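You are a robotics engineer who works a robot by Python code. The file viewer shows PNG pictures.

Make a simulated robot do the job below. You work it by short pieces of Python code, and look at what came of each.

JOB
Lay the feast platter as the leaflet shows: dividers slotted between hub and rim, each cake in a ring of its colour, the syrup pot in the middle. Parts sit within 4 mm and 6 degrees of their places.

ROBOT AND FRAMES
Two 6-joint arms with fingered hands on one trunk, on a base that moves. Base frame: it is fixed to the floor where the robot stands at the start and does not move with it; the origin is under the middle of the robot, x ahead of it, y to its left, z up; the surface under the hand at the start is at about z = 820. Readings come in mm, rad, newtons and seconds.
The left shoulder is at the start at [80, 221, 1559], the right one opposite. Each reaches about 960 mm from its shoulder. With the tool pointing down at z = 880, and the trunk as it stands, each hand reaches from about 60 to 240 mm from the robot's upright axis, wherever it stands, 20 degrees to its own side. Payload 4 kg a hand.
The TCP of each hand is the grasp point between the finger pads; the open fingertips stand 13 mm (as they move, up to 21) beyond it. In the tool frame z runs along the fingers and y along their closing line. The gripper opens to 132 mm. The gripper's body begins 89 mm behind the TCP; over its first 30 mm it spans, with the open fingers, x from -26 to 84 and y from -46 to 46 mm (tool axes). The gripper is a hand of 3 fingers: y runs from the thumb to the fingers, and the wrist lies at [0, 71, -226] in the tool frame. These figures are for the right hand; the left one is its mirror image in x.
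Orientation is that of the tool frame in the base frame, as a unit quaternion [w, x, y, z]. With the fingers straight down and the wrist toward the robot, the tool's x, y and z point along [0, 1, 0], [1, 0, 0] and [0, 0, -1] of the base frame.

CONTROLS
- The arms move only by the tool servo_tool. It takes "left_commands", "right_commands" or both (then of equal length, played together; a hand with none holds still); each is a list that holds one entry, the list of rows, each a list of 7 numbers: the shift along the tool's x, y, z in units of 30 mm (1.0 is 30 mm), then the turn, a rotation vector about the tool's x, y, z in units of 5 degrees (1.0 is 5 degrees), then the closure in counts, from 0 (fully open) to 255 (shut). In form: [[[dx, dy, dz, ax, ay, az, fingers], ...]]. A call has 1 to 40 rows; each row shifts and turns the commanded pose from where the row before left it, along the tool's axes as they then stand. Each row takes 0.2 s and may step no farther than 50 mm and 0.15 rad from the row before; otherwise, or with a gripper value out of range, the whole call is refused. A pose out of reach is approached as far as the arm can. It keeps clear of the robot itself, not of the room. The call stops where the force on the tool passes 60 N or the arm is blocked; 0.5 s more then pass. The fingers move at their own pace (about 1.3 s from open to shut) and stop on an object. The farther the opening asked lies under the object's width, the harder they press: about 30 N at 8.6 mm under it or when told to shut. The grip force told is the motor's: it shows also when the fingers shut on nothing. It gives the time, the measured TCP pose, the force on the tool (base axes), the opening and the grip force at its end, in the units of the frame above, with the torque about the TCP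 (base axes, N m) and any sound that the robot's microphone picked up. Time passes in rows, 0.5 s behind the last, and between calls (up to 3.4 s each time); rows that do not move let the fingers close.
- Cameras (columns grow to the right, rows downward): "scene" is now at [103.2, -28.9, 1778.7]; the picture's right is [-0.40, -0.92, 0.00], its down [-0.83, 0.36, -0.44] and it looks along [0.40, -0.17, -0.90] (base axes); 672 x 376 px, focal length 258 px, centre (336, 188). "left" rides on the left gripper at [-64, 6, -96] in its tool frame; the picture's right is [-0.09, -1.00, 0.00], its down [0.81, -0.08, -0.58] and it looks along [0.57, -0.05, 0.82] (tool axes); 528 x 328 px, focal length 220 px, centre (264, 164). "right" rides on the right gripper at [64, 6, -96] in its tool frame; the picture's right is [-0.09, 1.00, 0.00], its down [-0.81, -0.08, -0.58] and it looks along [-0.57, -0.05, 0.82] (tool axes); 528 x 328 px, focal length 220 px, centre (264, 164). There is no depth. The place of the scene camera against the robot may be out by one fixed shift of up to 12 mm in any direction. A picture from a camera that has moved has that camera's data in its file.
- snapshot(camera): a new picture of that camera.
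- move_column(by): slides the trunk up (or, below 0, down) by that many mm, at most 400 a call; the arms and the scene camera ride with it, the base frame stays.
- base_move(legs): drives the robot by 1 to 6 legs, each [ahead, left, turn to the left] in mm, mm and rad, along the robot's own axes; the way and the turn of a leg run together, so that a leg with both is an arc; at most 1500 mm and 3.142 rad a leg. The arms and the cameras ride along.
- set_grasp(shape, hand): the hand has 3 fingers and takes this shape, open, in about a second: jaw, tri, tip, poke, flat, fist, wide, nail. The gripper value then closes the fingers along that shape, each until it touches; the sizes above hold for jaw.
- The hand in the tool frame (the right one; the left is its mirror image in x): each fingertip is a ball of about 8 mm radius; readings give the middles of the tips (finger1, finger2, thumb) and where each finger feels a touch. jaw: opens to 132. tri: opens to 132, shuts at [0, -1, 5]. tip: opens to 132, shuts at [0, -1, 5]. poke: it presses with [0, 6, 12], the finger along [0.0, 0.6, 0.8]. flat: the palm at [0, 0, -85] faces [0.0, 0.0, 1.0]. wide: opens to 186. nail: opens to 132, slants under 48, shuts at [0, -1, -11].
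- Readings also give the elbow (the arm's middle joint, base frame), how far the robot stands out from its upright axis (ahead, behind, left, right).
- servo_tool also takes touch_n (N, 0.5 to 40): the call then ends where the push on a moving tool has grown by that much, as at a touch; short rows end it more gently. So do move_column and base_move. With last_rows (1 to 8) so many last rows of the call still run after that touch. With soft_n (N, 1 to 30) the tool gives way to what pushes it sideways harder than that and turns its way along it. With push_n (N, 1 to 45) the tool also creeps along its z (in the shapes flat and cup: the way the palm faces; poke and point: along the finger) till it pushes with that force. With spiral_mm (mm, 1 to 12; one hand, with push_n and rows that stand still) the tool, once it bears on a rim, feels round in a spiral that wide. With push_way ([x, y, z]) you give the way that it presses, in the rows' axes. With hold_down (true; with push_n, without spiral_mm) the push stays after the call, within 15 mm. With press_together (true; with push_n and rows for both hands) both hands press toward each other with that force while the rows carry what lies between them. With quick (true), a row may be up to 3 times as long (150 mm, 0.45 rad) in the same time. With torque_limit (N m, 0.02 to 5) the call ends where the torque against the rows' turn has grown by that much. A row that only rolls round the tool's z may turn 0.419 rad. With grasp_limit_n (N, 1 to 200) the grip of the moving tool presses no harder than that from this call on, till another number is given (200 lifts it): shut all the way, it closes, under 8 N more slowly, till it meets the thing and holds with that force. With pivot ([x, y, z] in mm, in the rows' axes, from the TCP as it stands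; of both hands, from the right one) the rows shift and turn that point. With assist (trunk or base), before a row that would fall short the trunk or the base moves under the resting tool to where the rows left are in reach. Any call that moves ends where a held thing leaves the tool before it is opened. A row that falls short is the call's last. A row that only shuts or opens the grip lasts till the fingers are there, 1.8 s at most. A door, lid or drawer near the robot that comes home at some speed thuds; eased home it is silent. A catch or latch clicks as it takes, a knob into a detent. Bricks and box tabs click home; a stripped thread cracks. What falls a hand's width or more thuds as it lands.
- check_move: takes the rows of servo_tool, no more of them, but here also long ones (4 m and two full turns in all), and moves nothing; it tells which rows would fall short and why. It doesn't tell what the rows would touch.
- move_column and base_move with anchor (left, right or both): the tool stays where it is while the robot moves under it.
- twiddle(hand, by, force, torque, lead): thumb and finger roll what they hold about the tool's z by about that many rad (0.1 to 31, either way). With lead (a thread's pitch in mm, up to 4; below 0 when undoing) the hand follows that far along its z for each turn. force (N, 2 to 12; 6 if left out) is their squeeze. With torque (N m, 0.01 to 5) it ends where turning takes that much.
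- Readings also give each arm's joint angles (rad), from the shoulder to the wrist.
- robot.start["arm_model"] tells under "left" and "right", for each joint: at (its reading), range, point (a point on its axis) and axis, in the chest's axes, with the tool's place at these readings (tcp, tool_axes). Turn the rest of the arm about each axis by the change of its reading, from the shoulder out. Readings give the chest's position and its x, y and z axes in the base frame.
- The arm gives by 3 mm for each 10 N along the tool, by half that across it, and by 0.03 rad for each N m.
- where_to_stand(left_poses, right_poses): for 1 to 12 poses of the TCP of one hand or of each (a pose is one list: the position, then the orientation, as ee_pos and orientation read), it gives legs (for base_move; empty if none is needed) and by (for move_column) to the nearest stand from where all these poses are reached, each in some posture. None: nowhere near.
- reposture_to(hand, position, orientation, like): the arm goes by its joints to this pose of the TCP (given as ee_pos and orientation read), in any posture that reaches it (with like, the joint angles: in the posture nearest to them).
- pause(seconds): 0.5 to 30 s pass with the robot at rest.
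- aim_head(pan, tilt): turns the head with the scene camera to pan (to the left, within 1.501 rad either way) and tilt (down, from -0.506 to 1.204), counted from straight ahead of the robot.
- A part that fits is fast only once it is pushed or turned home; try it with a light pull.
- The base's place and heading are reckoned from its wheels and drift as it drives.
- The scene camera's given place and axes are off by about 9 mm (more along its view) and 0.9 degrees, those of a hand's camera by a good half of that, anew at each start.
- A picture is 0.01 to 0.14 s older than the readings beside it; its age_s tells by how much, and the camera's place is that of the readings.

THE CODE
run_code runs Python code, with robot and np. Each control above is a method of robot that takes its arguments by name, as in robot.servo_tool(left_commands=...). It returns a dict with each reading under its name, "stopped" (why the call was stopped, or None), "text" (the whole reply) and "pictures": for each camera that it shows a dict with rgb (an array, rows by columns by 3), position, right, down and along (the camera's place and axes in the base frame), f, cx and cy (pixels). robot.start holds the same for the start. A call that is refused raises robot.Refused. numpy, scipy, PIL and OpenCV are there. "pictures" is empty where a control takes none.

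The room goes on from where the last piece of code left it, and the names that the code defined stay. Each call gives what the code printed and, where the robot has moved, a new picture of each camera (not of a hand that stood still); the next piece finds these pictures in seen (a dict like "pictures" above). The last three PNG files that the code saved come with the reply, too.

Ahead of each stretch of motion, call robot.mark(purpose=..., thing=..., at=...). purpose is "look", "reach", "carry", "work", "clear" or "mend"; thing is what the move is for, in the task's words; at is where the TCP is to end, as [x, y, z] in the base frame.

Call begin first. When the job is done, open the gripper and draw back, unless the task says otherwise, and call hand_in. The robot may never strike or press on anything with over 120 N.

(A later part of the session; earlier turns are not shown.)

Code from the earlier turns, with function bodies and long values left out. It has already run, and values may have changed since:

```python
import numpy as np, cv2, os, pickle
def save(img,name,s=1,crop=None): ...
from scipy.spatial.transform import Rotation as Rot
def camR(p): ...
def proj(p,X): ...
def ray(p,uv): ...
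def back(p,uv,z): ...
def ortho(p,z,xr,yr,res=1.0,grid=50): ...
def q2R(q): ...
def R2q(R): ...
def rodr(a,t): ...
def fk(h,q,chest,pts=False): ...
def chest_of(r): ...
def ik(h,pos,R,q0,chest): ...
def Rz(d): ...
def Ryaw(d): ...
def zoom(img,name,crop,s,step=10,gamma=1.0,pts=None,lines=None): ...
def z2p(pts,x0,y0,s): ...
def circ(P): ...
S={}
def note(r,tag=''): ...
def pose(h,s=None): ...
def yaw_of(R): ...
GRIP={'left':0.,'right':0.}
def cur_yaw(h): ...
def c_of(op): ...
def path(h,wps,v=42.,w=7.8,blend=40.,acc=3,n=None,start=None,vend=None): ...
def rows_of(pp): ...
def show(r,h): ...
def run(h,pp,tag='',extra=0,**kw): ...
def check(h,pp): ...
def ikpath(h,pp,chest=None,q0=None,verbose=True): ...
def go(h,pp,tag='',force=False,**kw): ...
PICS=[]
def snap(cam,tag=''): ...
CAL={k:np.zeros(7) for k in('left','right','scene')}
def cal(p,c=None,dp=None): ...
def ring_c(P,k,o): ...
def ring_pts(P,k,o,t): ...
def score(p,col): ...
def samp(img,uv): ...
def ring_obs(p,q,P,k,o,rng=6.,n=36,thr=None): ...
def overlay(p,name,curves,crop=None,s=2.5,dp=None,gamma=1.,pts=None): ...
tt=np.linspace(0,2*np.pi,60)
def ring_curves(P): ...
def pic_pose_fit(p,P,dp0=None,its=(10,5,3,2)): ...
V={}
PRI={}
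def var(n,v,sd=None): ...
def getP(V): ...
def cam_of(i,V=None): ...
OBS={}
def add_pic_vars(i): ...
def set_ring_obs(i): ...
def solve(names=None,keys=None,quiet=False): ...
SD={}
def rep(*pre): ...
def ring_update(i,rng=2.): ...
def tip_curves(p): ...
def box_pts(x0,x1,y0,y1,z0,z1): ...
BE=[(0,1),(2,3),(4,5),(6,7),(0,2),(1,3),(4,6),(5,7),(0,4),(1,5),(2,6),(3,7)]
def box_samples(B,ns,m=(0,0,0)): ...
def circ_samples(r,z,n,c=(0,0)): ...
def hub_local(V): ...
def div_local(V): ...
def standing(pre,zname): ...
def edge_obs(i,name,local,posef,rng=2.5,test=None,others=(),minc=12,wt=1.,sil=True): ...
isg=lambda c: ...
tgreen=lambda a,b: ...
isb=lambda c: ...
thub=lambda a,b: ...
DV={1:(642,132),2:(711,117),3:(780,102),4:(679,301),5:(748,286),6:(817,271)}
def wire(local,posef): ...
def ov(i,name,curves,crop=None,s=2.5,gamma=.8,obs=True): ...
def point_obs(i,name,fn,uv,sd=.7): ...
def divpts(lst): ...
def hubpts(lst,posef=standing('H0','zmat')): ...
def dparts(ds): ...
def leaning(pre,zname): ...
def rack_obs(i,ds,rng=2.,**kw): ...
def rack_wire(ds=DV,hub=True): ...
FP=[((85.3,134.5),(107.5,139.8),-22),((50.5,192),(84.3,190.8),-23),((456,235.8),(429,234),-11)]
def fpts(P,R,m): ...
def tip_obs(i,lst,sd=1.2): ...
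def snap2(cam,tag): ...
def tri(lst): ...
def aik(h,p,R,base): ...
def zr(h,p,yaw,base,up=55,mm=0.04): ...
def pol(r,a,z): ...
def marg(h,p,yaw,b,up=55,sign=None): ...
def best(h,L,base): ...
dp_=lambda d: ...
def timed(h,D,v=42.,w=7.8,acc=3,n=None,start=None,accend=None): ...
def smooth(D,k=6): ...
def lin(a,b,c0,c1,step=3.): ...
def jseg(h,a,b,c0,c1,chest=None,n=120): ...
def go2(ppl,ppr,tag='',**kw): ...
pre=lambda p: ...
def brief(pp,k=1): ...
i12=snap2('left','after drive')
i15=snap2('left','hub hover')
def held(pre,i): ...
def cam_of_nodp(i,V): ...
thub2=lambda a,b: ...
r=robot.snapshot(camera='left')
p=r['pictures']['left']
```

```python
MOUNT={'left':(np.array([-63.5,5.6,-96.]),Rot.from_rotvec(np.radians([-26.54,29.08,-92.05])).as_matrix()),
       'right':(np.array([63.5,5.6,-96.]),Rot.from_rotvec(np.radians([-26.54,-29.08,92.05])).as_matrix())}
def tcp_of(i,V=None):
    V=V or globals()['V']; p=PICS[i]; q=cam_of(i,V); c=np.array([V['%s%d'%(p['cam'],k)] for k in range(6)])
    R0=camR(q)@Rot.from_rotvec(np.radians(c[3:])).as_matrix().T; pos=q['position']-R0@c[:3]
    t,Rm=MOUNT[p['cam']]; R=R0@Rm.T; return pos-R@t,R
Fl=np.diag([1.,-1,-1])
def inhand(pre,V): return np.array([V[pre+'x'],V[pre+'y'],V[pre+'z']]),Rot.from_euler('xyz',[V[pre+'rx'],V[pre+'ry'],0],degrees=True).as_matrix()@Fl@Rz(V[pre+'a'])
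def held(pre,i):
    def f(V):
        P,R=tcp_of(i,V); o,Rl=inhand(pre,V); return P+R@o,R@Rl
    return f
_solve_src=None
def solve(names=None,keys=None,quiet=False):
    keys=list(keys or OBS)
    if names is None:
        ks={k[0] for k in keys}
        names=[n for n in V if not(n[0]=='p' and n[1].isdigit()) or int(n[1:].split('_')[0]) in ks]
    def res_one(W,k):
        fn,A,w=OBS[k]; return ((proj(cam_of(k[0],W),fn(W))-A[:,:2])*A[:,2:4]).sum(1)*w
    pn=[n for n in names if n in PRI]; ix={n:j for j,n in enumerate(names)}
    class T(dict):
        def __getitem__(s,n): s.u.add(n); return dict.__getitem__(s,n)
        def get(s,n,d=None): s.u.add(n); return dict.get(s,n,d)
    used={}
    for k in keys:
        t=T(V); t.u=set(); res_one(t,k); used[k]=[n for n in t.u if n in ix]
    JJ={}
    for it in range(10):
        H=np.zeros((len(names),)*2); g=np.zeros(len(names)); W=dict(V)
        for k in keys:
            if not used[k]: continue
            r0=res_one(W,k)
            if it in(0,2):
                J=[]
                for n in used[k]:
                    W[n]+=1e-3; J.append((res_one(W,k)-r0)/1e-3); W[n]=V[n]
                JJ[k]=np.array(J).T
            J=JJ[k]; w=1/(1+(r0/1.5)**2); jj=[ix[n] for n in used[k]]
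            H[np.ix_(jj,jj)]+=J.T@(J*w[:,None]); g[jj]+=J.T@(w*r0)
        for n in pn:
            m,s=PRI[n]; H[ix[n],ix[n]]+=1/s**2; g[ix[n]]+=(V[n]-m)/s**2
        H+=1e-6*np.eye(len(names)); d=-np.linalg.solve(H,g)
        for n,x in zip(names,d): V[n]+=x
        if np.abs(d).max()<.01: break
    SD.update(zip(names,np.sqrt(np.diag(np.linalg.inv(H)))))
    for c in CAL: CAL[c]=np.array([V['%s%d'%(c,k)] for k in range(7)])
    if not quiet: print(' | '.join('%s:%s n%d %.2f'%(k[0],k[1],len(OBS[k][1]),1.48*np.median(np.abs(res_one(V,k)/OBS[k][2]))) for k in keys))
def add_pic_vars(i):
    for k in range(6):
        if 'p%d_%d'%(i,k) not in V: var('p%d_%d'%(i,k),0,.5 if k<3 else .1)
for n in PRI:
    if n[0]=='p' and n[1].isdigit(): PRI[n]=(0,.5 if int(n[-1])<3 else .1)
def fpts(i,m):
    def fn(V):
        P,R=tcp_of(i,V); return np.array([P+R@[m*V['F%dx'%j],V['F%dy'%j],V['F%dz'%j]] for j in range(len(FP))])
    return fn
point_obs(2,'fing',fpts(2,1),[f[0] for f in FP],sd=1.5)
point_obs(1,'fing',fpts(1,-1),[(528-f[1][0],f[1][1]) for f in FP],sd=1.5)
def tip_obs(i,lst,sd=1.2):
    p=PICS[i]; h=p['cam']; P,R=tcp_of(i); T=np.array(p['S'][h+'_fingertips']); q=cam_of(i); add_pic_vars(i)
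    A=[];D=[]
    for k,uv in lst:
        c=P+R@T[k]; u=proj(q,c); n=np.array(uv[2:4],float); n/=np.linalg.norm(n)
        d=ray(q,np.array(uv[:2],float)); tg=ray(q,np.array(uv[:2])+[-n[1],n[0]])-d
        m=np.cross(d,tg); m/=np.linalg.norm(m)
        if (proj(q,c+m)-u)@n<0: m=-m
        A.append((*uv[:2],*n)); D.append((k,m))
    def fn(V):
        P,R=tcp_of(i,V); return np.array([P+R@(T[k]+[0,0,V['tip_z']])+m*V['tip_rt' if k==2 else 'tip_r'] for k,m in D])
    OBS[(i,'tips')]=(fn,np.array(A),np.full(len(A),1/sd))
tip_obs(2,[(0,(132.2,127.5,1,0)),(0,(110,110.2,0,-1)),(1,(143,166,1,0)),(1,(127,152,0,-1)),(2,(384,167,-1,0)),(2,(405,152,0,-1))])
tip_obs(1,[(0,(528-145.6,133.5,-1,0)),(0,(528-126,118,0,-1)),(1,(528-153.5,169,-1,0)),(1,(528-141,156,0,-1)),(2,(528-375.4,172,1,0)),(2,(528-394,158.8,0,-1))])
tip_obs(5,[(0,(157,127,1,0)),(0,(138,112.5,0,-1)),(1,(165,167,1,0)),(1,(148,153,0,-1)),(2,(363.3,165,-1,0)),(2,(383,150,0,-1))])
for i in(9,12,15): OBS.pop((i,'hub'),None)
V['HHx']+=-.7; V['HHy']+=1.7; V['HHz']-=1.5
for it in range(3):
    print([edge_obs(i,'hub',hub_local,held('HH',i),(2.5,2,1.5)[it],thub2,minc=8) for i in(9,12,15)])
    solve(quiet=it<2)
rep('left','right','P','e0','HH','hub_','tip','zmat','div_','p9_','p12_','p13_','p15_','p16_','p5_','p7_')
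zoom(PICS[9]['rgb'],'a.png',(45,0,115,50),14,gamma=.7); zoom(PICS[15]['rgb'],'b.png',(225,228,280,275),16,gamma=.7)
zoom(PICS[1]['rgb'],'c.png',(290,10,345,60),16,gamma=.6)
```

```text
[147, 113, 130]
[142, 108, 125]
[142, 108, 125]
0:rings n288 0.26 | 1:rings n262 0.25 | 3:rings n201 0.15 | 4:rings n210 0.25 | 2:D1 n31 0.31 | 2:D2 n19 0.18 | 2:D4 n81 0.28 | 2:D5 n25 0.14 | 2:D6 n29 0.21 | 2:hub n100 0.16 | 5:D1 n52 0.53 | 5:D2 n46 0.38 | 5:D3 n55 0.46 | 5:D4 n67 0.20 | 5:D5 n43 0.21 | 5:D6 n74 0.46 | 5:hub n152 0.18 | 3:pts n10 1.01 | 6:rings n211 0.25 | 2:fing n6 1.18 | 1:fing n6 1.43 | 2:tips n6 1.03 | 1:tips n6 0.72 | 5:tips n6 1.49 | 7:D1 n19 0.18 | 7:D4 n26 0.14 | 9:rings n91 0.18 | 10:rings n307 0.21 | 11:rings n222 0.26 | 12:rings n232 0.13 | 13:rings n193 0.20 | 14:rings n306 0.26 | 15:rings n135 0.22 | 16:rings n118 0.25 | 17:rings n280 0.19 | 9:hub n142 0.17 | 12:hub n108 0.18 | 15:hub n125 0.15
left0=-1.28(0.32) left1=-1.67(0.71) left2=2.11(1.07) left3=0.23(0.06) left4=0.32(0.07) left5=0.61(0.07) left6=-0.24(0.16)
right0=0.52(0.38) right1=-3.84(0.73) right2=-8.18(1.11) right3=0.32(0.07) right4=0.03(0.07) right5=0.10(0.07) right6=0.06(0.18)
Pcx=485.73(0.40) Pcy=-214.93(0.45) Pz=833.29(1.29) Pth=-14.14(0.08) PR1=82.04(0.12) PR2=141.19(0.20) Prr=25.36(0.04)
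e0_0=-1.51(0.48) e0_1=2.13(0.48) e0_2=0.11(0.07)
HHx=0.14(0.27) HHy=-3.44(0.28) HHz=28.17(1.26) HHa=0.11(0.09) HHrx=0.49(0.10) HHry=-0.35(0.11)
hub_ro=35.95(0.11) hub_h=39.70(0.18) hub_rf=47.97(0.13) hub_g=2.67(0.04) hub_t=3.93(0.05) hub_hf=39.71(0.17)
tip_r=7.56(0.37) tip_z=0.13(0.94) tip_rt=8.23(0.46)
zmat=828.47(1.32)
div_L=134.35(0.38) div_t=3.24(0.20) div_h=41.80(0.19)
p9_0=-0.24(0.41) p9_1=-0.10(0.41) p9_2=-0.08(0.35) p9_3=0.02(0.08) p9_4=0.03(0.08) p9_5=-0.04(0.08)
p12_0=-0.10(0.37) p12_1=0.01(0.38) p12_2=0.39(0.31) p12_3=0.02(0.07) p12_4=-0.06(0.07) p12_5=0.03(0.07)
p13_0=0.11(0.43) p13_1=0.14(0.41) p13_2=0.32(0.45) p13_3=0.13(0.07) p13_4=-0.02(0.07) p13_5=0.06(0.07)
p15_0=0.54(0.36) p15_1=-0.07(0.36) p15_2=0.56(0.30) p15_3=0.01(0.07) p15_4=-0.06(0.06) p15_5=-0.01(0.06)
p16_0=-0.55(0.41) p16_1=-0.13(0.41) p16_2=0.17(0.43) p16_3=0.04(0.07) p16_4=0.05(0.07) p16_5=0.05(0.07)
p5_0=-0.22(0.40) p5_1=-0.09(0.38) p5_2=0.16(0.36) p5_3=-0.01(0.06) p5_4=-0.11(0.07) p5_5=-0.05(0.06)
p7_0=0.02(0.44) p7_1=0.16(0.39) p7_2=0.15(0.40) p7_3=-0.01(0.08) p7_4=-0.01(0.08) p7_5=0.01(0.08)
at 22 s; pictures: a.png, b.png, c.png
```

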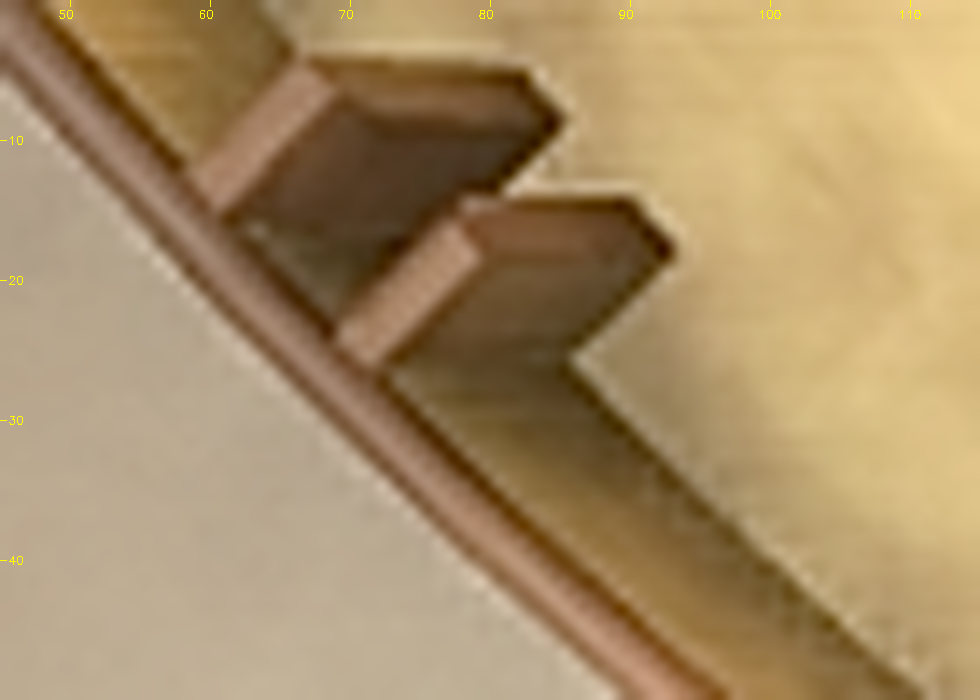

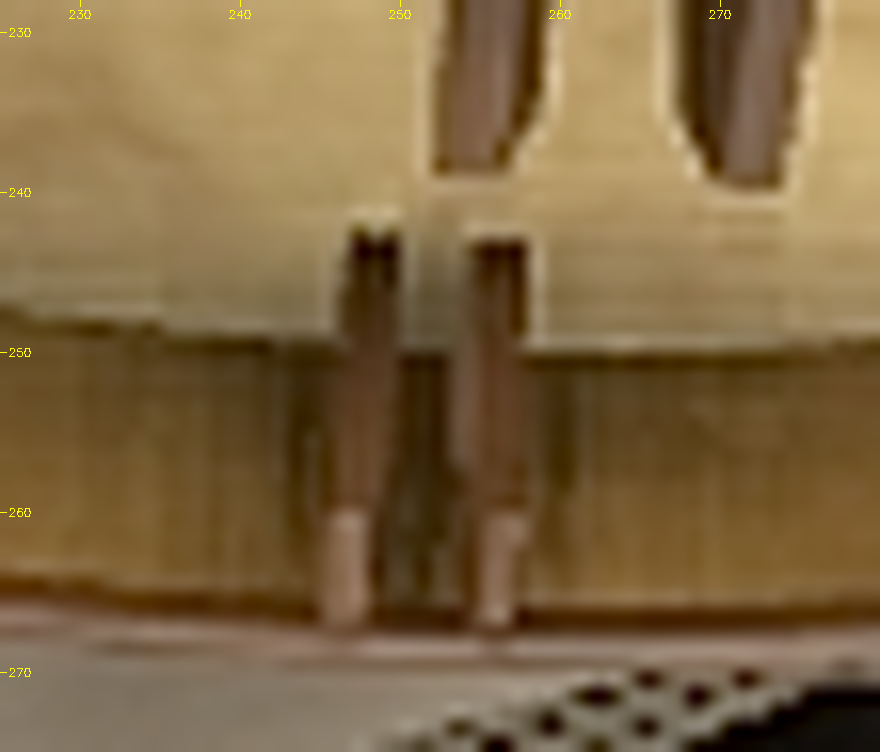

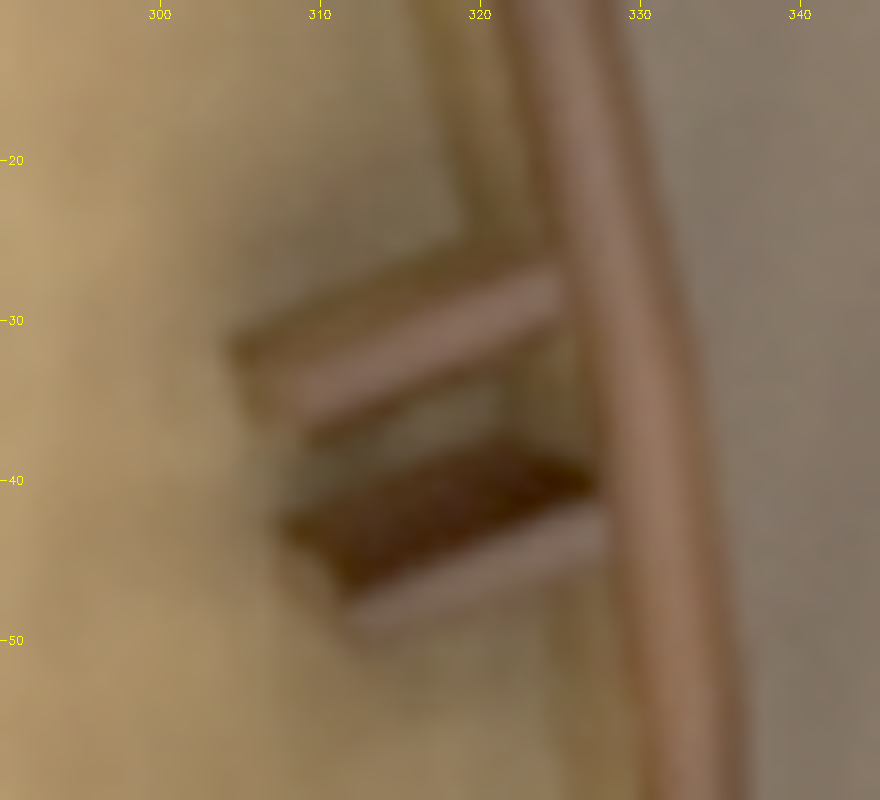

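```python
for k,v,s in(('Rw',172,10),('zf',831,5),('Rf',160,10),('hf',26,10),('da',0,2),('gt',5.2,2),('go',6.6,1),('gi',2.6,1),('br',30,3),('bh',6,5),('bx',0,1),('by',0,1)): var('S'+k,v,s)
def slotpts(k,lst):
    def fn(V):
        R=Rz(V['Pth']+30+V['Sda']+60*k); o=np.array([V['Pcx'],V['Pcy'],V['Szf']]); out=[]
        for rad,lat,top in lst:
            l={'t':V['Sgt'],'o':V['Sgo'],'i':V['Sgi'],'m':(V['Sgo']+V['Sgi'])/2,'0':0}[lat[1]]*(1 if lat[0]=='+' else -1)
            out.append(o+R@[V['S'+rad],l,top*V['Shf']])
        return np.array(out)
    return fn
def sgn(i,k,uvA,uvB):
    f=slotpts(k,[('Rf','+t',1),('Rf','-t',1)]); u=proj(cam_of(i),f(V)); return ('+','-') if (u[0]-u[1])@(np.array(uvA)-uvB)>0 else ('-','+')
a,b=sgn(15,2,(246.7,260),(256.4,260))
point_obs(15,'slot2',slotpts(2,[('Rw','+0',0),('Rf',a+'m',0),('Rf',b+'m',0),('Rf',a+'t',1),('Rf',b+'t',1)]),[(251.7,250),(248.3,242.2),(256.2,242.8),(246.7,259.9),(256.4,260)],sd=.4)
a,b=sgn(9,1,(67.7,5.4),(78.4,16.8))
point_obs(9,'slot1',slotpts(1,[('Rf',a+'t',1),('Rf',b+'t',1),('Rf',a+'o',0),('Rf',a+'i',0),('Rf',b+'i',0),('Rf',b+'o',0),('Rw',b+'o',0)]),[(67.7,5.4),(78.4,16.8),(82.6,4.9),(85.6,8.4),(90.5,14.1),(93.5,17.8),(85.8,25.5)],sd=.5)
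a,b=sgn(1,0,(308.3,35),(312.3,48.5))
point_obs(1,'slot0',slotpts(0,[('Rf',a+'t',1),('Rf',b+'t',1),('Rf',a+'o',0),('Rf',b+'i',0)]),[(308.3,35.2),(312.3,48.6),(304,31.2),(307,42.3)],sd=.6)
def boss_local(V):
    a,ta=circ_samples(V['Sbr'],V['Sbh'],60); b,tb=circ_samples(V['Sbr'],0,60); return [np.r_[a,b]],np.r_[a,b],np.r_[ta,tb]
bossp=lambda V:(np.array([V['Pcx']+V['Sbx'],V['Pcy']+V['Sby'],V['Szf']]),np.eye(3))
solve(quiet=True)
tboss=lambda a,b: a.sum()<b.sum()-60 and b[0]>b[2]+40
for it in range(2):
    hubm=lambda i:[held('HH',i)(V)[0]+B@held('HH',i)(V)[1].T for B in hub_local(V)[0][1:]]
    print([edge_obs(i,'boss',boss_local,bossp,(3,2)[it],tboss,others=hubm(i) if PICS[i]['cam']=='left' else ()) for i in(1,3,12,13,15)])
    solve(quiet=it==0)
rep('S','P','HH')
def slot_wire():
    out=[]; o=np.array([V['Pcx'],V['Pcy'],V['Szf']])
    for k in range(6):
        for s in(1,-1):
            B=o+box_pts(V['SRf'],V['SRw'],s*V['Sgi'],s*V['Sgo'],0,V['Shf'])@Rz(V['Pth']+30+V['Sda']+60*k).T; out+=[B[[a,b]] for a,b in BE]
    return out+[o+V['SRw']*np.stack([np.cos(tt*1.0),np.sin(tt),0*tt],-1)[j:j+2] for j in range(59)]
ov(1,'a.png',slot_wire()+wire(boss_local,bossp)); ov(15,'b.png',slot_wire()+wire(boss_local,bossp)+wire(hub_local,held('HH',15)),(150,30,400,280),4)
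o,R=held('HH',15)(V); print('hub now',o,Rot.from_matrix(R).as_euler('xyz',degrees=True),'tcp',tcp_of(15)[0],yaw_of(tcp_of(15)[1]))
```

```text
[69, 34, 49, 69, 19]
[69, 36, 52, 69, 17]
0:rings n288 0.26 | 1:rings n262 0.25 | 3:rings n201 0.15 | 4:rings n210 0.25 | 2:D1 n31 0.31 | 2:D2 n19 0.18 | 2:D4 n81 0.28 | 2:D5 n25 0.14 | 2:D6 n29 0.21 | 2:hub n100 0.17 | 5:D1 n52 0.53 | 5:D2 n46 0.38 | 5:D3 n55 0.46 | 5:D4 n67 0.20 | 5:D5 n43 0.21 | 5:D6 n74 0.46 | 5:hub n152 0.18 | 3:pts n10 1.03 | 6:rings n211 0.25 | 2:fing n6 1.24 | 1:fing n6 1.62 | 2:tips n6 1.01 | 1:tips n6 0.71 | 5:tips n6 1.49 | 7:D1 n19 0.19 | 7:D4 n26 0.14 | 9:rings n91 0.18 | 10:rings n307 0.21 | 11:rings n222 0.26 | 12:rings n232 0.13 | 13:rings n193 0.18 | 14:rings n306 0.26 | 15:rings n135 0.23 | 16:rings n118 0.27 | 17:rings n280 0.19 | 9:hub n142 0.17 | 12:hub n108 0.18 | 15:hub n125 0.15 | 15:slot2 n10 0.22 | 9:slot1 n14 0.08 | 1:slot0 n8 0.38 | 1:boss n69 0.14 | 3:boss n36 0.09 | 12:boss n52 0.23 | 13:boss n69 0.18 | 15:boss n17 0.40
SRw=173.38(0.59) Szf=829.96(1.26) SRf=160.21(0.30) Shf=21.35(0.36) Sda=0.00(0.05) Sgt=5.18(0.17) Sgo=6.35(0.19) Sgi=2.71(0.22) Sbr=30.08(0.07) Sbh=4.23(0.29) Sbx=0.12(0.08) Sby=0.01(0.06)
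Pcx=485.78(0.40) Pcy=-214.95(0.45) Pz=833.33(1.25) Pth=-14.13(0.08) PR1=82.06(0.11) PR2=141.23(0.19) Prr=25.37(0.04)
HHx=0.12(0.27) HHy=-3.44(0.28) HHz=28.06(1.23) HHa=0.12(0.09) HHrx=0.48(0.10) HHry=-0.34(0.11)
hub now [ 481.51 -215.93  866.13] [  0.65   0.61 135.69] tcp [ 483.97 -213.41  894.19] 45.56524286671267
at 22 s; pictures: a.png, b.png
```

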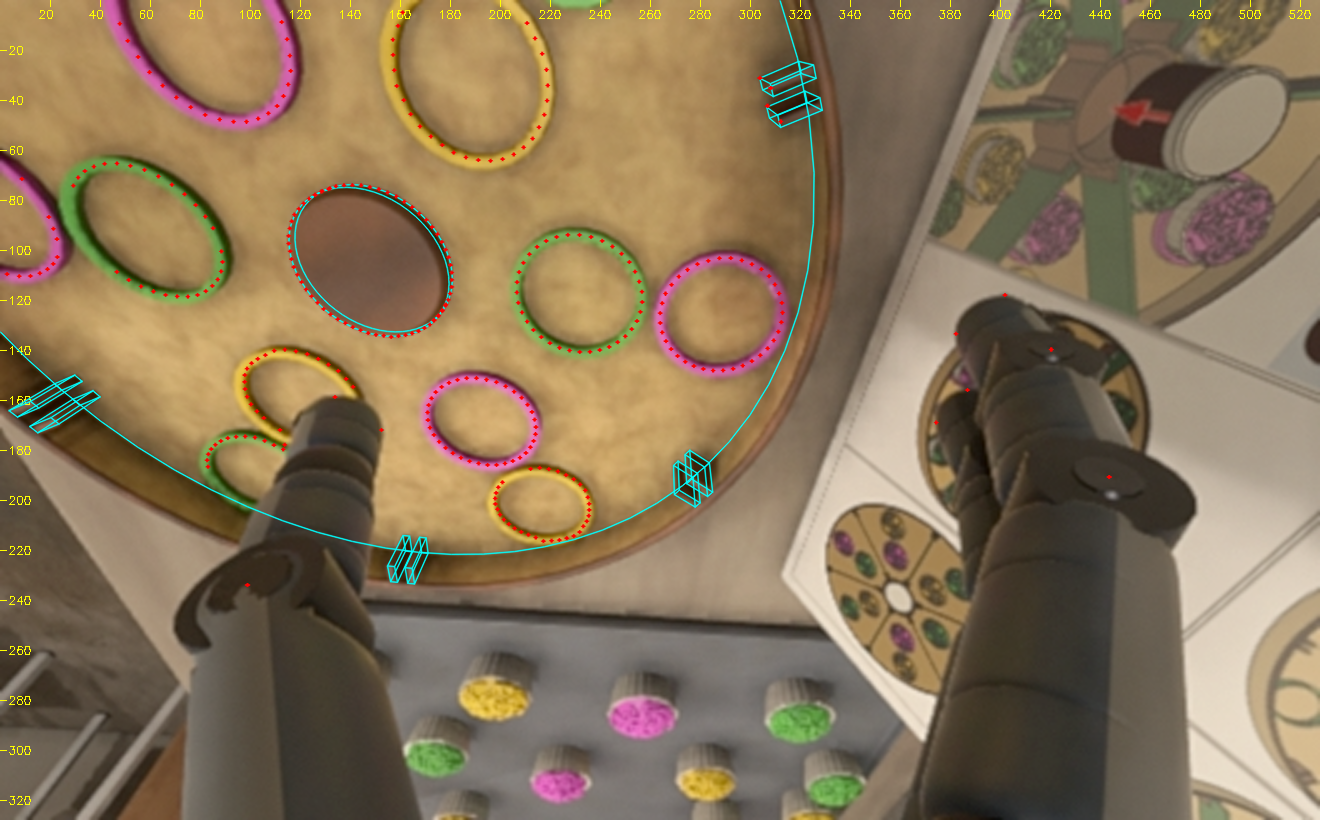

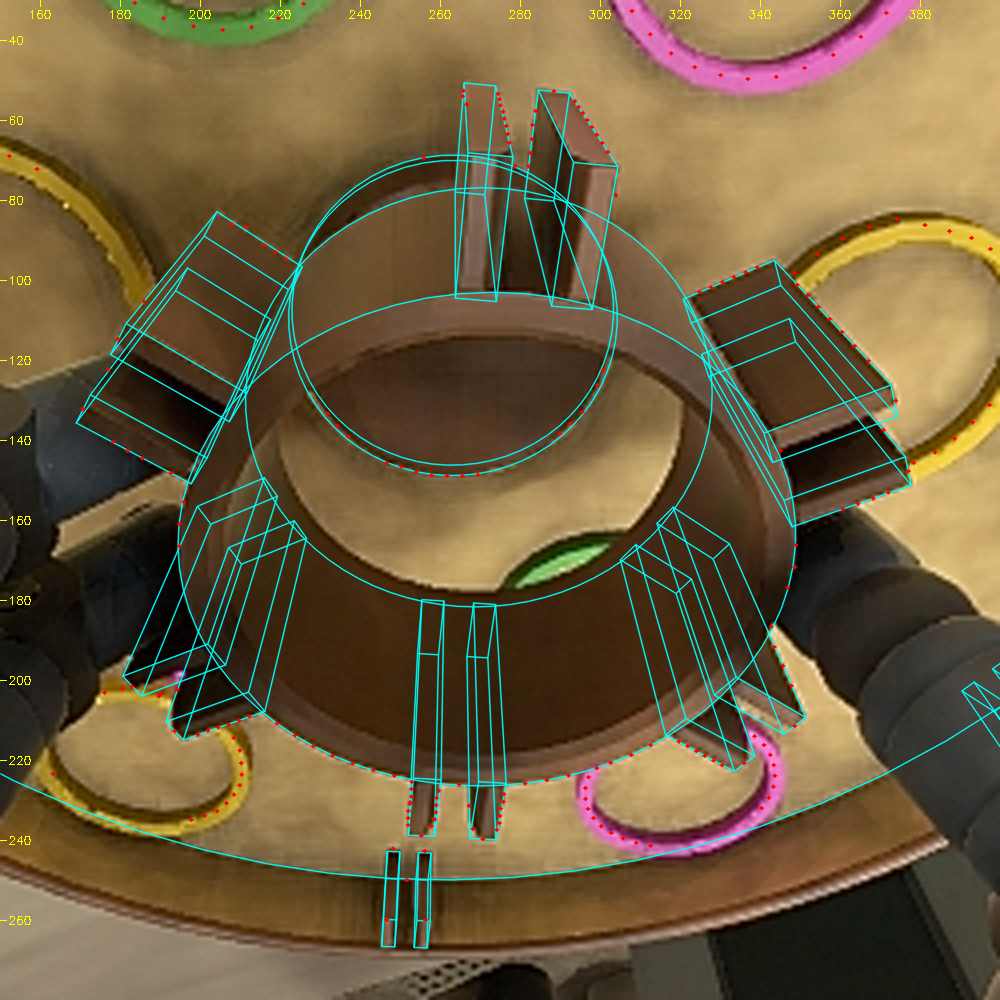

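```python
def tcp_for(pre,o,R):
    ol,Rl=inhand(pre,V); Rt=R@Rl.T; return np.array(o,float)-Rt@ol,Rt
def zc(): return np.array([V['Pcx'],V['Pcy'],V['Szf']])
hubR=lambda: Rz(V['Pth']+30+120)
a=tcp_of(15); b=tcp_for('HH',zc()+[0,0,9],hubR())
pp=timed('left',lin(a,b,255,255),v=10,acc=2); brief(pp)
robot.mark(purpose='carry',thing='hub',at=list(map(float,tcp_for('HH',zc(),hubR())[0])))
r=go('left',pp,'hub above boss')
def local_fit(i,extra,keys=None):
    names=['p%d_%d'%(i,k) for k in range(6)]+[n for n in V if any(n.startswith(e) for e in extra)]
    solve(names,keys or [k for k in OBS if k[0]==i],quiet=True)
def resid(i):
    print(' | '.join('%s n%d %.2f'%(k[1],len(OBS[k][1]),1.48*np.median(np.abs(((proj(cam_of(i),OBS[k][0](V))-OBS[k][1][:,:2])*OBS[k][1][:,2:4]).sum(1)))) for k in OBS if k[0]==i),' dp',np.array([V['p%d_%d'%(i,k)] for k in range(6)]))
i=snap2('left','hub above boss'); i18=i
for k,s in zip(('x','y','z','a','rx','ry'),(.5,.5,.3,.5,.5,.5)): var('HI'+k,V['HH'+k],s)
for rng in(4,2):
    ring_update(i,rng); edge_obs(i,'hub',hub_local,held('HI',i),2,thub2,minc=8); local_fit(i,['HI'])
resid(i); rep('HI')
o,R=held('HI',i)(V); print('hub - centre',o-zc(),Rot.from_matrix(R@hubR().T).as_euler('xyz',degrees=True),'tcp err',tcp_of(i)[0]-b[0])
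ov(i,'a.png',slot_wire()+wire(boss_local,bossp)+ring_curves(getP(V)),obs=False)
```

```text
[(485, -213, 891, 46, 0), (486, -213, 883, 46, 0), (487, -213, 876, 46, 0), (488, -213, 870, 46, 0), (488, -213, 867, 46, 1)]
left t 23.2 stop None pos [ 488.8 -214.6  866.8] yaw 45.44 tilt [0.02 0.36] F [-0.3, -0.3, -0.4] T [0.01, 0.02, 0.01] open 67.0 grip 15.2 q [-0.759, 0.202, 0.0, 1.513, 0.702, -1.758, 1.574] chest [120.8, -112.5, 1440.9]
   rows 5 err [ 0.58 -1.74 -0.25] log 8
pic 18 left hub above boss
rings n155 0.30 | hub n110 0.16  dp [ 0.71  0.63 -0.59 -0.07 -0.05 -0.01]
HIx=0.09(0.07) HIy=-3.42(0.07) HIz=28.09(0.08) HIa=0.08(0.07) HIrx=0.51(0.13) HIry=-0.37(0.13)
hub - centre [ 0.19 -0.07  8.19] [-0.33  0.02 -0.25] tcp err [ 0.17  0.06 -0.8 ]
at 23 s; pictures: scene, left, a.png
```

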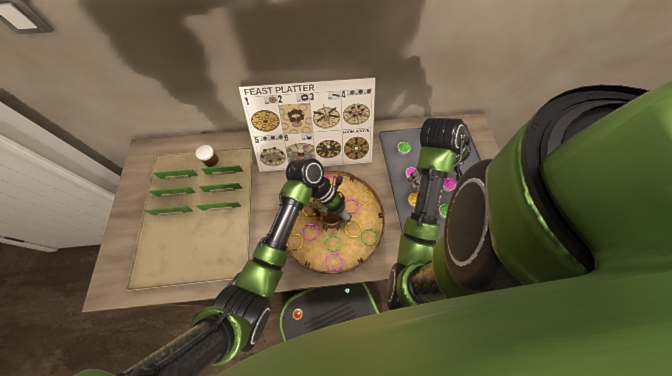

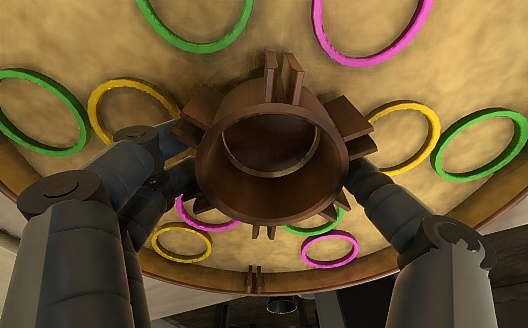

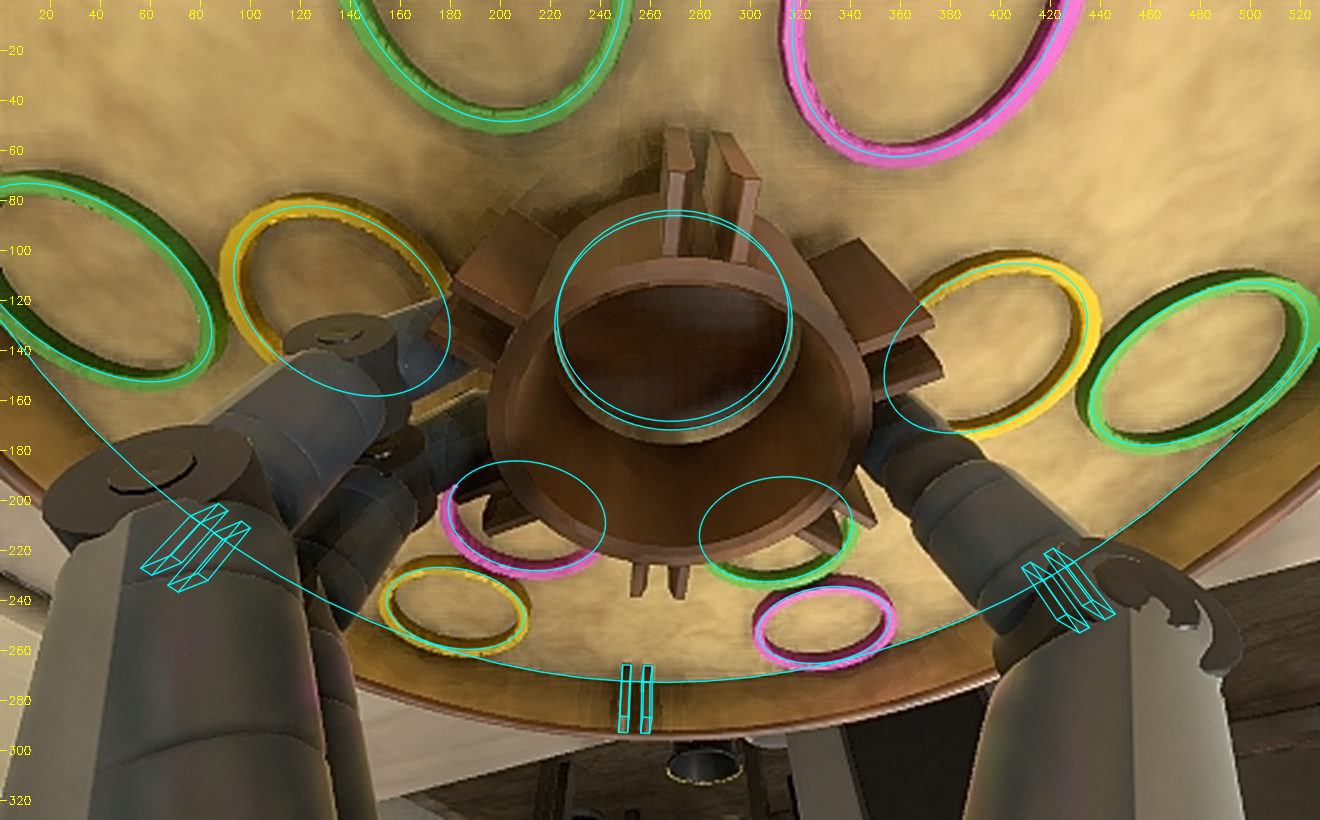

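```python
a=tcp_of(i18); b=tcp_for('HI',zc()+[0,0,-2.0],hubR())
pp=timed('left',lin(a,b,255,255),v=3,acc=1,accend=1)
r=go('left',pp,'hub down',touch_n=3)
print(r['text'][:900])
i=snap2('left','hub seated'); i19=i
for k,s in zip(('x','y','z','a','rx','ry'),(.5,.5,.5,.5,.5,.5)): var('HJ'+k,V['HI'+k],s)
for rng in(4,2):
    ring_update(i,rng); edge_obs(i,'hub',hub_local,held('HJ',i),2,thub2,minc=8); local_fit(i,['HJ'])
resid(i); rep('HJ')
o,R=held('HJ',i)(V); print('hub - centre',o-zc(),Rot.from_matrix(R@hubR().T).as_euler('xyz',degrees=True))
```

```text
left t 24.8 stop stopped in row 4 (left hand): the force on the tool changed by as much as was asked; the commanded pose now lies on the row's line, as far along as the tool got pos [ 487.  -214.3  858.5] yaw 46.06 tilt [0.04 0.72] F [0.9, -0.6, 0.7] T [-0.04, 0.0, 0.03] open 66.8 grip 14.7 q [-0.764, 0.204, 0.0, 1.487, 0.693, -1.735, 1.573] chest [120.9, -112.5, 1440.9]
   rows 4 err [-1.19 -1.43  2.42] log 9
time_s: 24.8
left_ee_pos: [487.0, -214.3, 858.5]
left_orientation: [-0.002, 0.374, 0.927, 0.006]
left_wrist_force: [0.9, -0.6, 0.7]
left_ft_torque: [-0.04, 0.0, 0.03]
left_opening: 66.8
left_grasp_force: 14.7
left_shape: jaw
left_fingertips: [[-12.4, 41.1, 5.3], [11.7, 40.1, 5.0], [-0.4, -43.1, 3.7]]
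left_touch: [[-16.3, 37.5, 5.4], [16.1, 37.0, 6.0], [-0.2, -38.0, 3.3]]
left_joint angles: [-0.764, 0.204, 0.0, 1.487, 0.693, -1.735, 1.573]
left_elbow: [262.0, 46.4, 1081.3]
right_ee_pos: [474.8, -539.8, 978.3]
right_orientation: [0.0, 0.004, 1.0, -0.002]
right_wrist_force: [0.3, 0.5, 1.0]
right_ft_torque: [0.01, -0.01, -0.04]
right_opening: 131.6
right_grasp_force: 0.1
right_shape: jaw
right_fingertips: [[11.6, 73.9, 5.1], [-12.1, 73.8, 5.4], [0.0, -75.6, 3.4]]
right_joint angles: [0.623, -0.159, 0.0, 2.258, -0.6, -1.682, -2.281]
right_elbow: [202.0, -312.3, 1064.8]
left joints allow a tur
pic 19 left hub seated
rings n151 0.31 | hub n120 0.13  dp [ 0.58  0.36 -0.42 -0.01 -0.01  0.17]
HJx=-0.01(0.07) HJy=-3.35(0.07) HJz=27.94(0.08) HJa=0.14(0.08) HJrx=0.67(0.14) HJry=-0.54(0.12)
hub - centre [ 0.31 -0.63 -0.23] [-0.04  0.01  0.34]
at 25 s; pictures: scene, left
```

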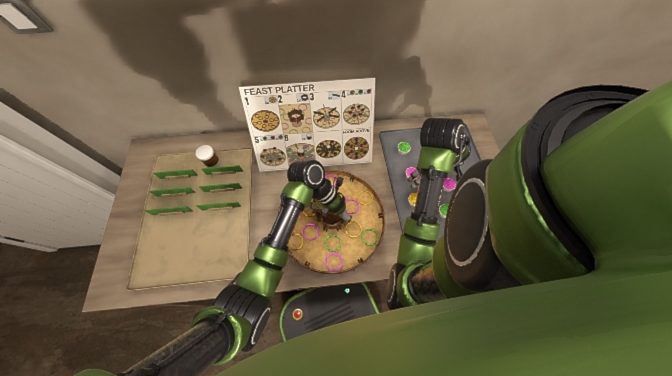

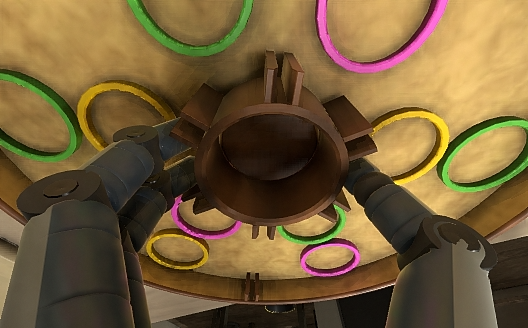

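```python
rep('D')
def dpos(d,z,off=0.,yaw=168.2):
    a=np.radians(V['D%da'%d]); u=np.array([np.cos(a),np.sin(a),0]); n=np.array([np.cos(a+np.pi/2),np.sin(a+np.pi/2),0])
    return np.array([V['D%dx'%d],V['D%dy'%d],z])+off*u
def prepend_open(pp,c):
    (p,R),L=pp; return (p,R),[(p,R,c,L[0][3])]+L
a=tcp_of(i19); GRIP['left']=c_of(100)
tgt=dpos(4,905,10); yw=V['D4a']+90
pp=path('left',[(a[0]+[0,0,55],None,c_of(100)),(tgt+[-25,-60,12],yw-12,c_of(36)),(tgt,yw,c_of(30))],start=a,blend=[28,40])
pp=prepend_open(pp,c_of(100)); ikpath('left',pp); brief(pp)
robot.mark(purpose='reach',thing='divider',at=list(map(float,dpos(4,862,10))))
r=go('left',pp,'over D4')
i=snap2('left','over D4'); i20=i; i21=snap2('scene','hub placed'); print(S['left_fingertips'])
ov(i,'a.png',rack_wire(hub=False)); zoom(PICS[i21]['rgb'],'b.png',(270,160,400,285),7)
```

```text
D1x=638.95(0.75) D1y=133.91(0.64) D1a=78.92(0.23) D2x=707.20(0.81) D2y=119.92(0.73) D2a=78.59(0.27) D3x=774.62(1.15) D3y=106.34(0.85) D3a=75.42(0.49) D4x=672.25(1.01) D4y=294.61(0.83) D4a=78.27(0.16) D5x=740.32(1.09) D5y=280.22(0.90) D5a=78.08(0.22) D6x=808.74(1.21) D6y=265.70(1.00) D6a=77.73(0.26) D1l=0.70(0.34) D2l=0.42(0.40) D3l=-0.07(1.23) D4l=-0.26(0.30) D5l=0.09(0.38) D6l=-1.21(0.57)
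ik: rows 20 maxerr 0.0 bad [] margins [1.11 1.17 0.69 2.14 0.18 0.53] max dq [0.08 0.04 0.1  0.04 0.06 0.08]
[(488, -214, 858, 46, 1), (488, -214, 872, 46, 1), (489, -211, 899, 47, 0), (500, -181, 913, 54, 0), (511, -149, 913, 62, 0), (523, -116, 914, 69, 0), (534, -84, 914, 77, 0), (545, -52, 914, 85, 0), (557, -19, 915, 93, 0), (568, 13, 915, 101, 0), (579, 45, 915, 108, 0), (591, 78, 915, 116, 0), (602, 110, 916, 124, 0), (613, 142, 916, 132, 0), (625, 175, 916, 139, 0), (636, 207, 917, 147, 0), (648, 241, 915, 155, 0), (661, 272, 911, 162, 0), (670, 294, 907, 166, 0), (674, 304, 905, 168, 0)]
left t 30.9 stop None pos [677.  304.1 906.1] yaw 167.98 tilt [-0.18 -0.14] F [0.4, 0.9, -0.2] T [-0.01, 0.01, -0.01] open 30.7 grip 0.1 q [0.339, 0.264, 0.0, 1.546, 0.422, -1.25, 2.475] chest [120.9, -110.3, 1441.1]
   rows 20 err [ 2.71 -0.3   1.1 ] log 10
pic 20 left over D4
pic 21 scene hub placed
[[-13.0, 23.2, 6.1], [11.8, 22.3, 4.1], [-0.6, -24.0, 3.7]]
at 31 s; pictures: scene, left, a.png, b.png
```

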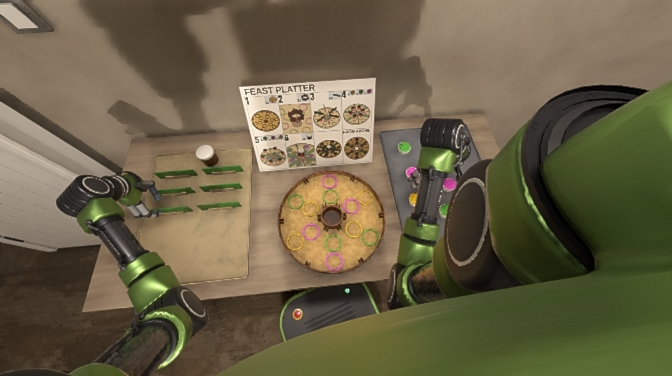

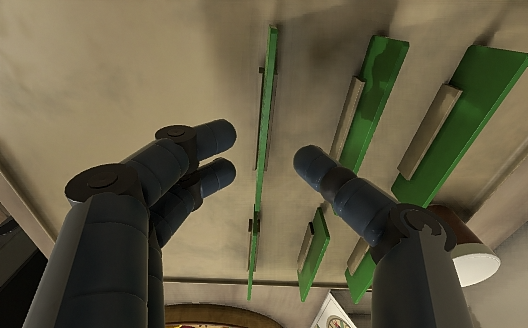

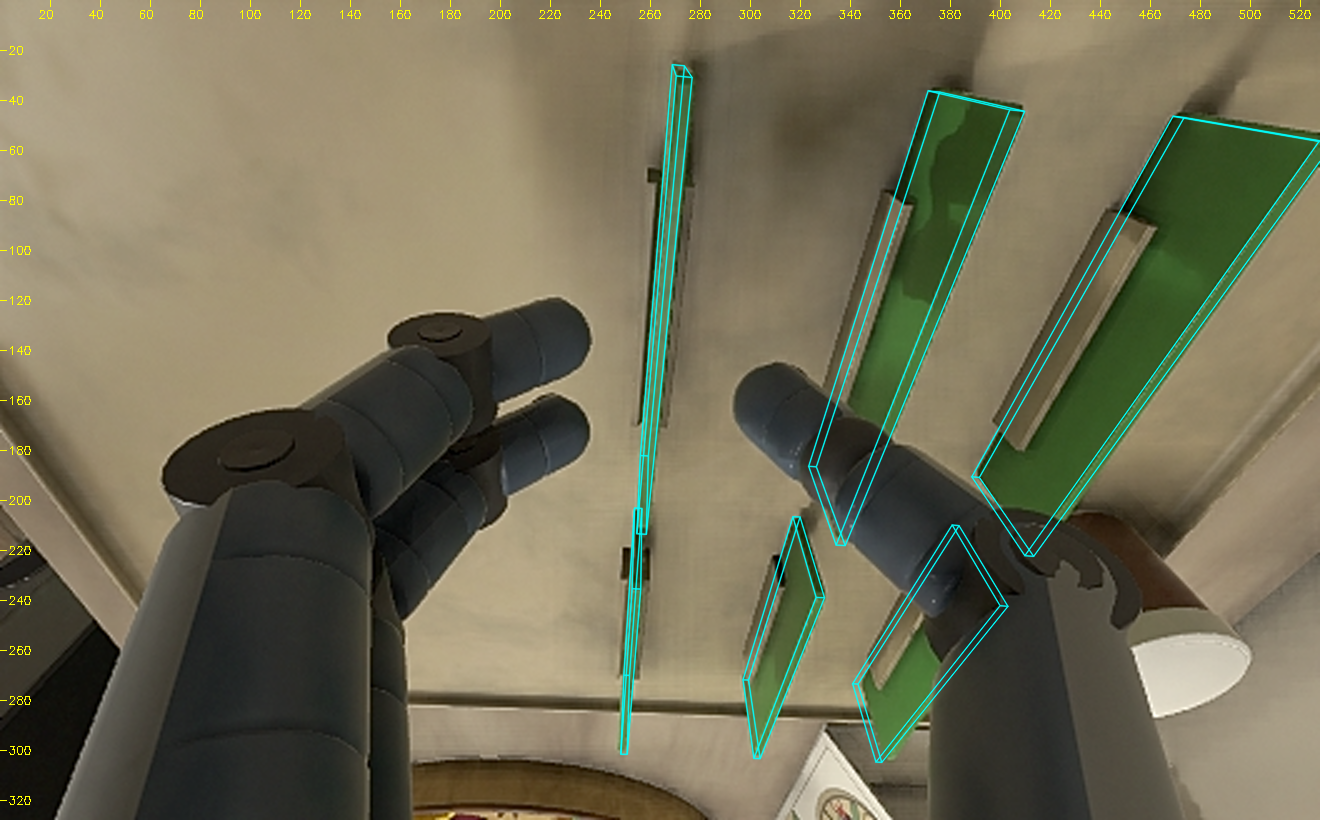

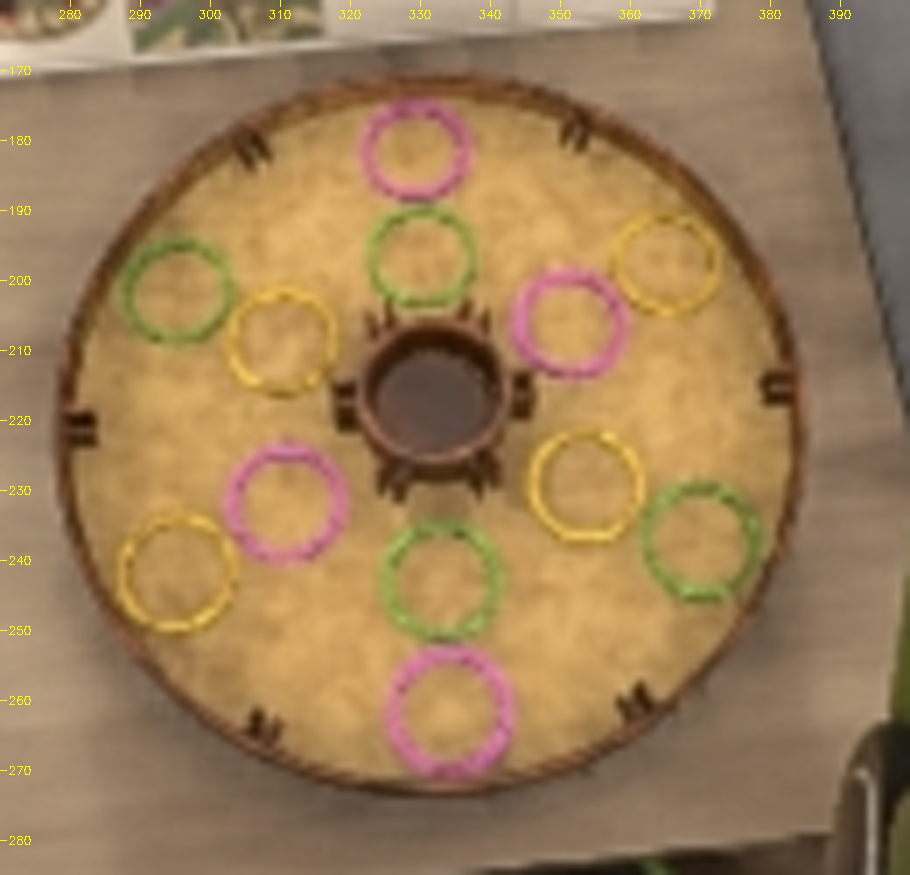

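```python
for k in [k for k in OBS if k[0] in(18,19) and k[1]=='hub']: OBS.pop(k)
for d in DV: PRI['D%da'%d]=(78.3,.5); PRI['D%dl'%d]=(0,.7)
V['D3a']=78.3
for it in range(2):
    print(rack_obs(i20,DV,2.5 if it==0 else 1.8),rack_obs(5,DV,1.8)); ring_update(i21); solve(quiet=True)
resid(i20); rep('D','div_','zmat','left','P','Szf')
def grasp_div(h,d,start,off,z=862.,pre_op=30,via=None,tag=''):
    yw=V['D%da'%d]+90; yv=np.array([np.cos(np.radians(yw)),np.sin(np.radians(yw)),0]); g=dpos(d,z,off)+.5*yv
    wps=(via or [])+[(g+[0,0,26],yw,c_of(pre_op)),(g,yw,c_of(pre_op))]
    return g,yw,wps
a=tcp_of(i20); g,yw,wps=grasp_div('left',4,a,10)
pp=path('left',wps,start=a,v=22,blend=10,acc=2); pp[1].append((*pp[1][-1][:2],255,yw)); brief(pp)
robot.mark(purpose='reach',thing='divider',at=list(map(float,g)))
r=go('left',pp,'D4 gripped',grasp_limit_n=15); print(S['left_fingertips'],r.get('left_touch'))
i=snap2('left','D4 gripped'); i22=i
ov(i,'a.png',rack_wire(hub=False))
```

```text
[72, 59, 32, 77, 47, 53] [53, 47, 57, 68, 47, 74]
[86, 63, 30, 88, 47, 69] [53, 37, 54, 68, 43, 69]
D1 n86 0.36 | D2 n63 0.18 | D3 n30 0.26 | D4 n88 0.31 | D5 n47 0.16 | D6 n69 0.08  dp [-0.06 -0.07 -0.24 -0.05  0.02 -0.07]
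D1x=639.19(0.41) D1y=134.22(0.41) D1a=78.34(0.11) D2x=707.63(0.45) D2y=120.11(0.45) D2a=78.33(0.11) D3x=776.44(0.63) D3y=106.20(0.53) D3a=78.02(0.27) D4x=672.41(0.47) D4y=295.16(0.42) D4a=78.33(0.09) D5x=740.80(0.53) D5y=280.80(0.43) D5a=78.23(0.11) D6x=809.42(0.64) D6y=266.76(0.48) D6a=78.32(0.12) D1l=-0.31(0.21) D2l=-0.23(0.27) D3l=-0.05(0.51) D4l=-0.55(0.16) D5l=-0.22(0.24) D6l=-0.53(0.28)
div_L=134.26(0.28) div_t=3.89(0.10) div_h=41.61(0.15)
zmat=828.24(1.23)
left0=-1.43(0.28) left1=-1.77(0.69) left2=2.06(1.02) left3=0.20(0.05) left4=0.37(0.05) left5=0.55(0.06) left6=-0.22(0.12)
Pcx=485.55(0.30) Pcy=-215.16(0.36) Pz=833.56(1.23) Pth=-14.10(0.06) PR1=82.00(0.10) PR2=141.17(0.17) Prr=25.35(0.03)
Szf=830.20(1.24)
[(674, 305, 898, 168, 0), (674, 305, 882, 168, 0), (674, 305, 869, 168, 0), (674, 305, 862, 168, 0), (674, 305, 862, 168, 0)]
left t 33.9 stop None pos [675.9 303.4 861.8] yaw 168.55 tilt [0.43 0.2 ] F [-0.7, -0.5, -0.4] T [0.02, 0.02, -0.04] open 1.6 grip 14.5 q [0.337, 0.246, 0.0, 1.438, 0.438, -1.122, 2.424] chest [120.8, -110.3, 1441.1]
   rows 5 err [ 1.96 -1.65 -0.2 ] log 11
[[-11.0, 7.9, 4.1], [12.2, 8.0, 4.7], [0.2, -7.9, 3.3]] [[-10.6, 2.3, 5.3], [12.1, 3.1, 5.5], [-0.2, -0.9, 3.3]]
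pic 22 left D4 gripped
at 34 s; pictures: scene, left, a.png
```

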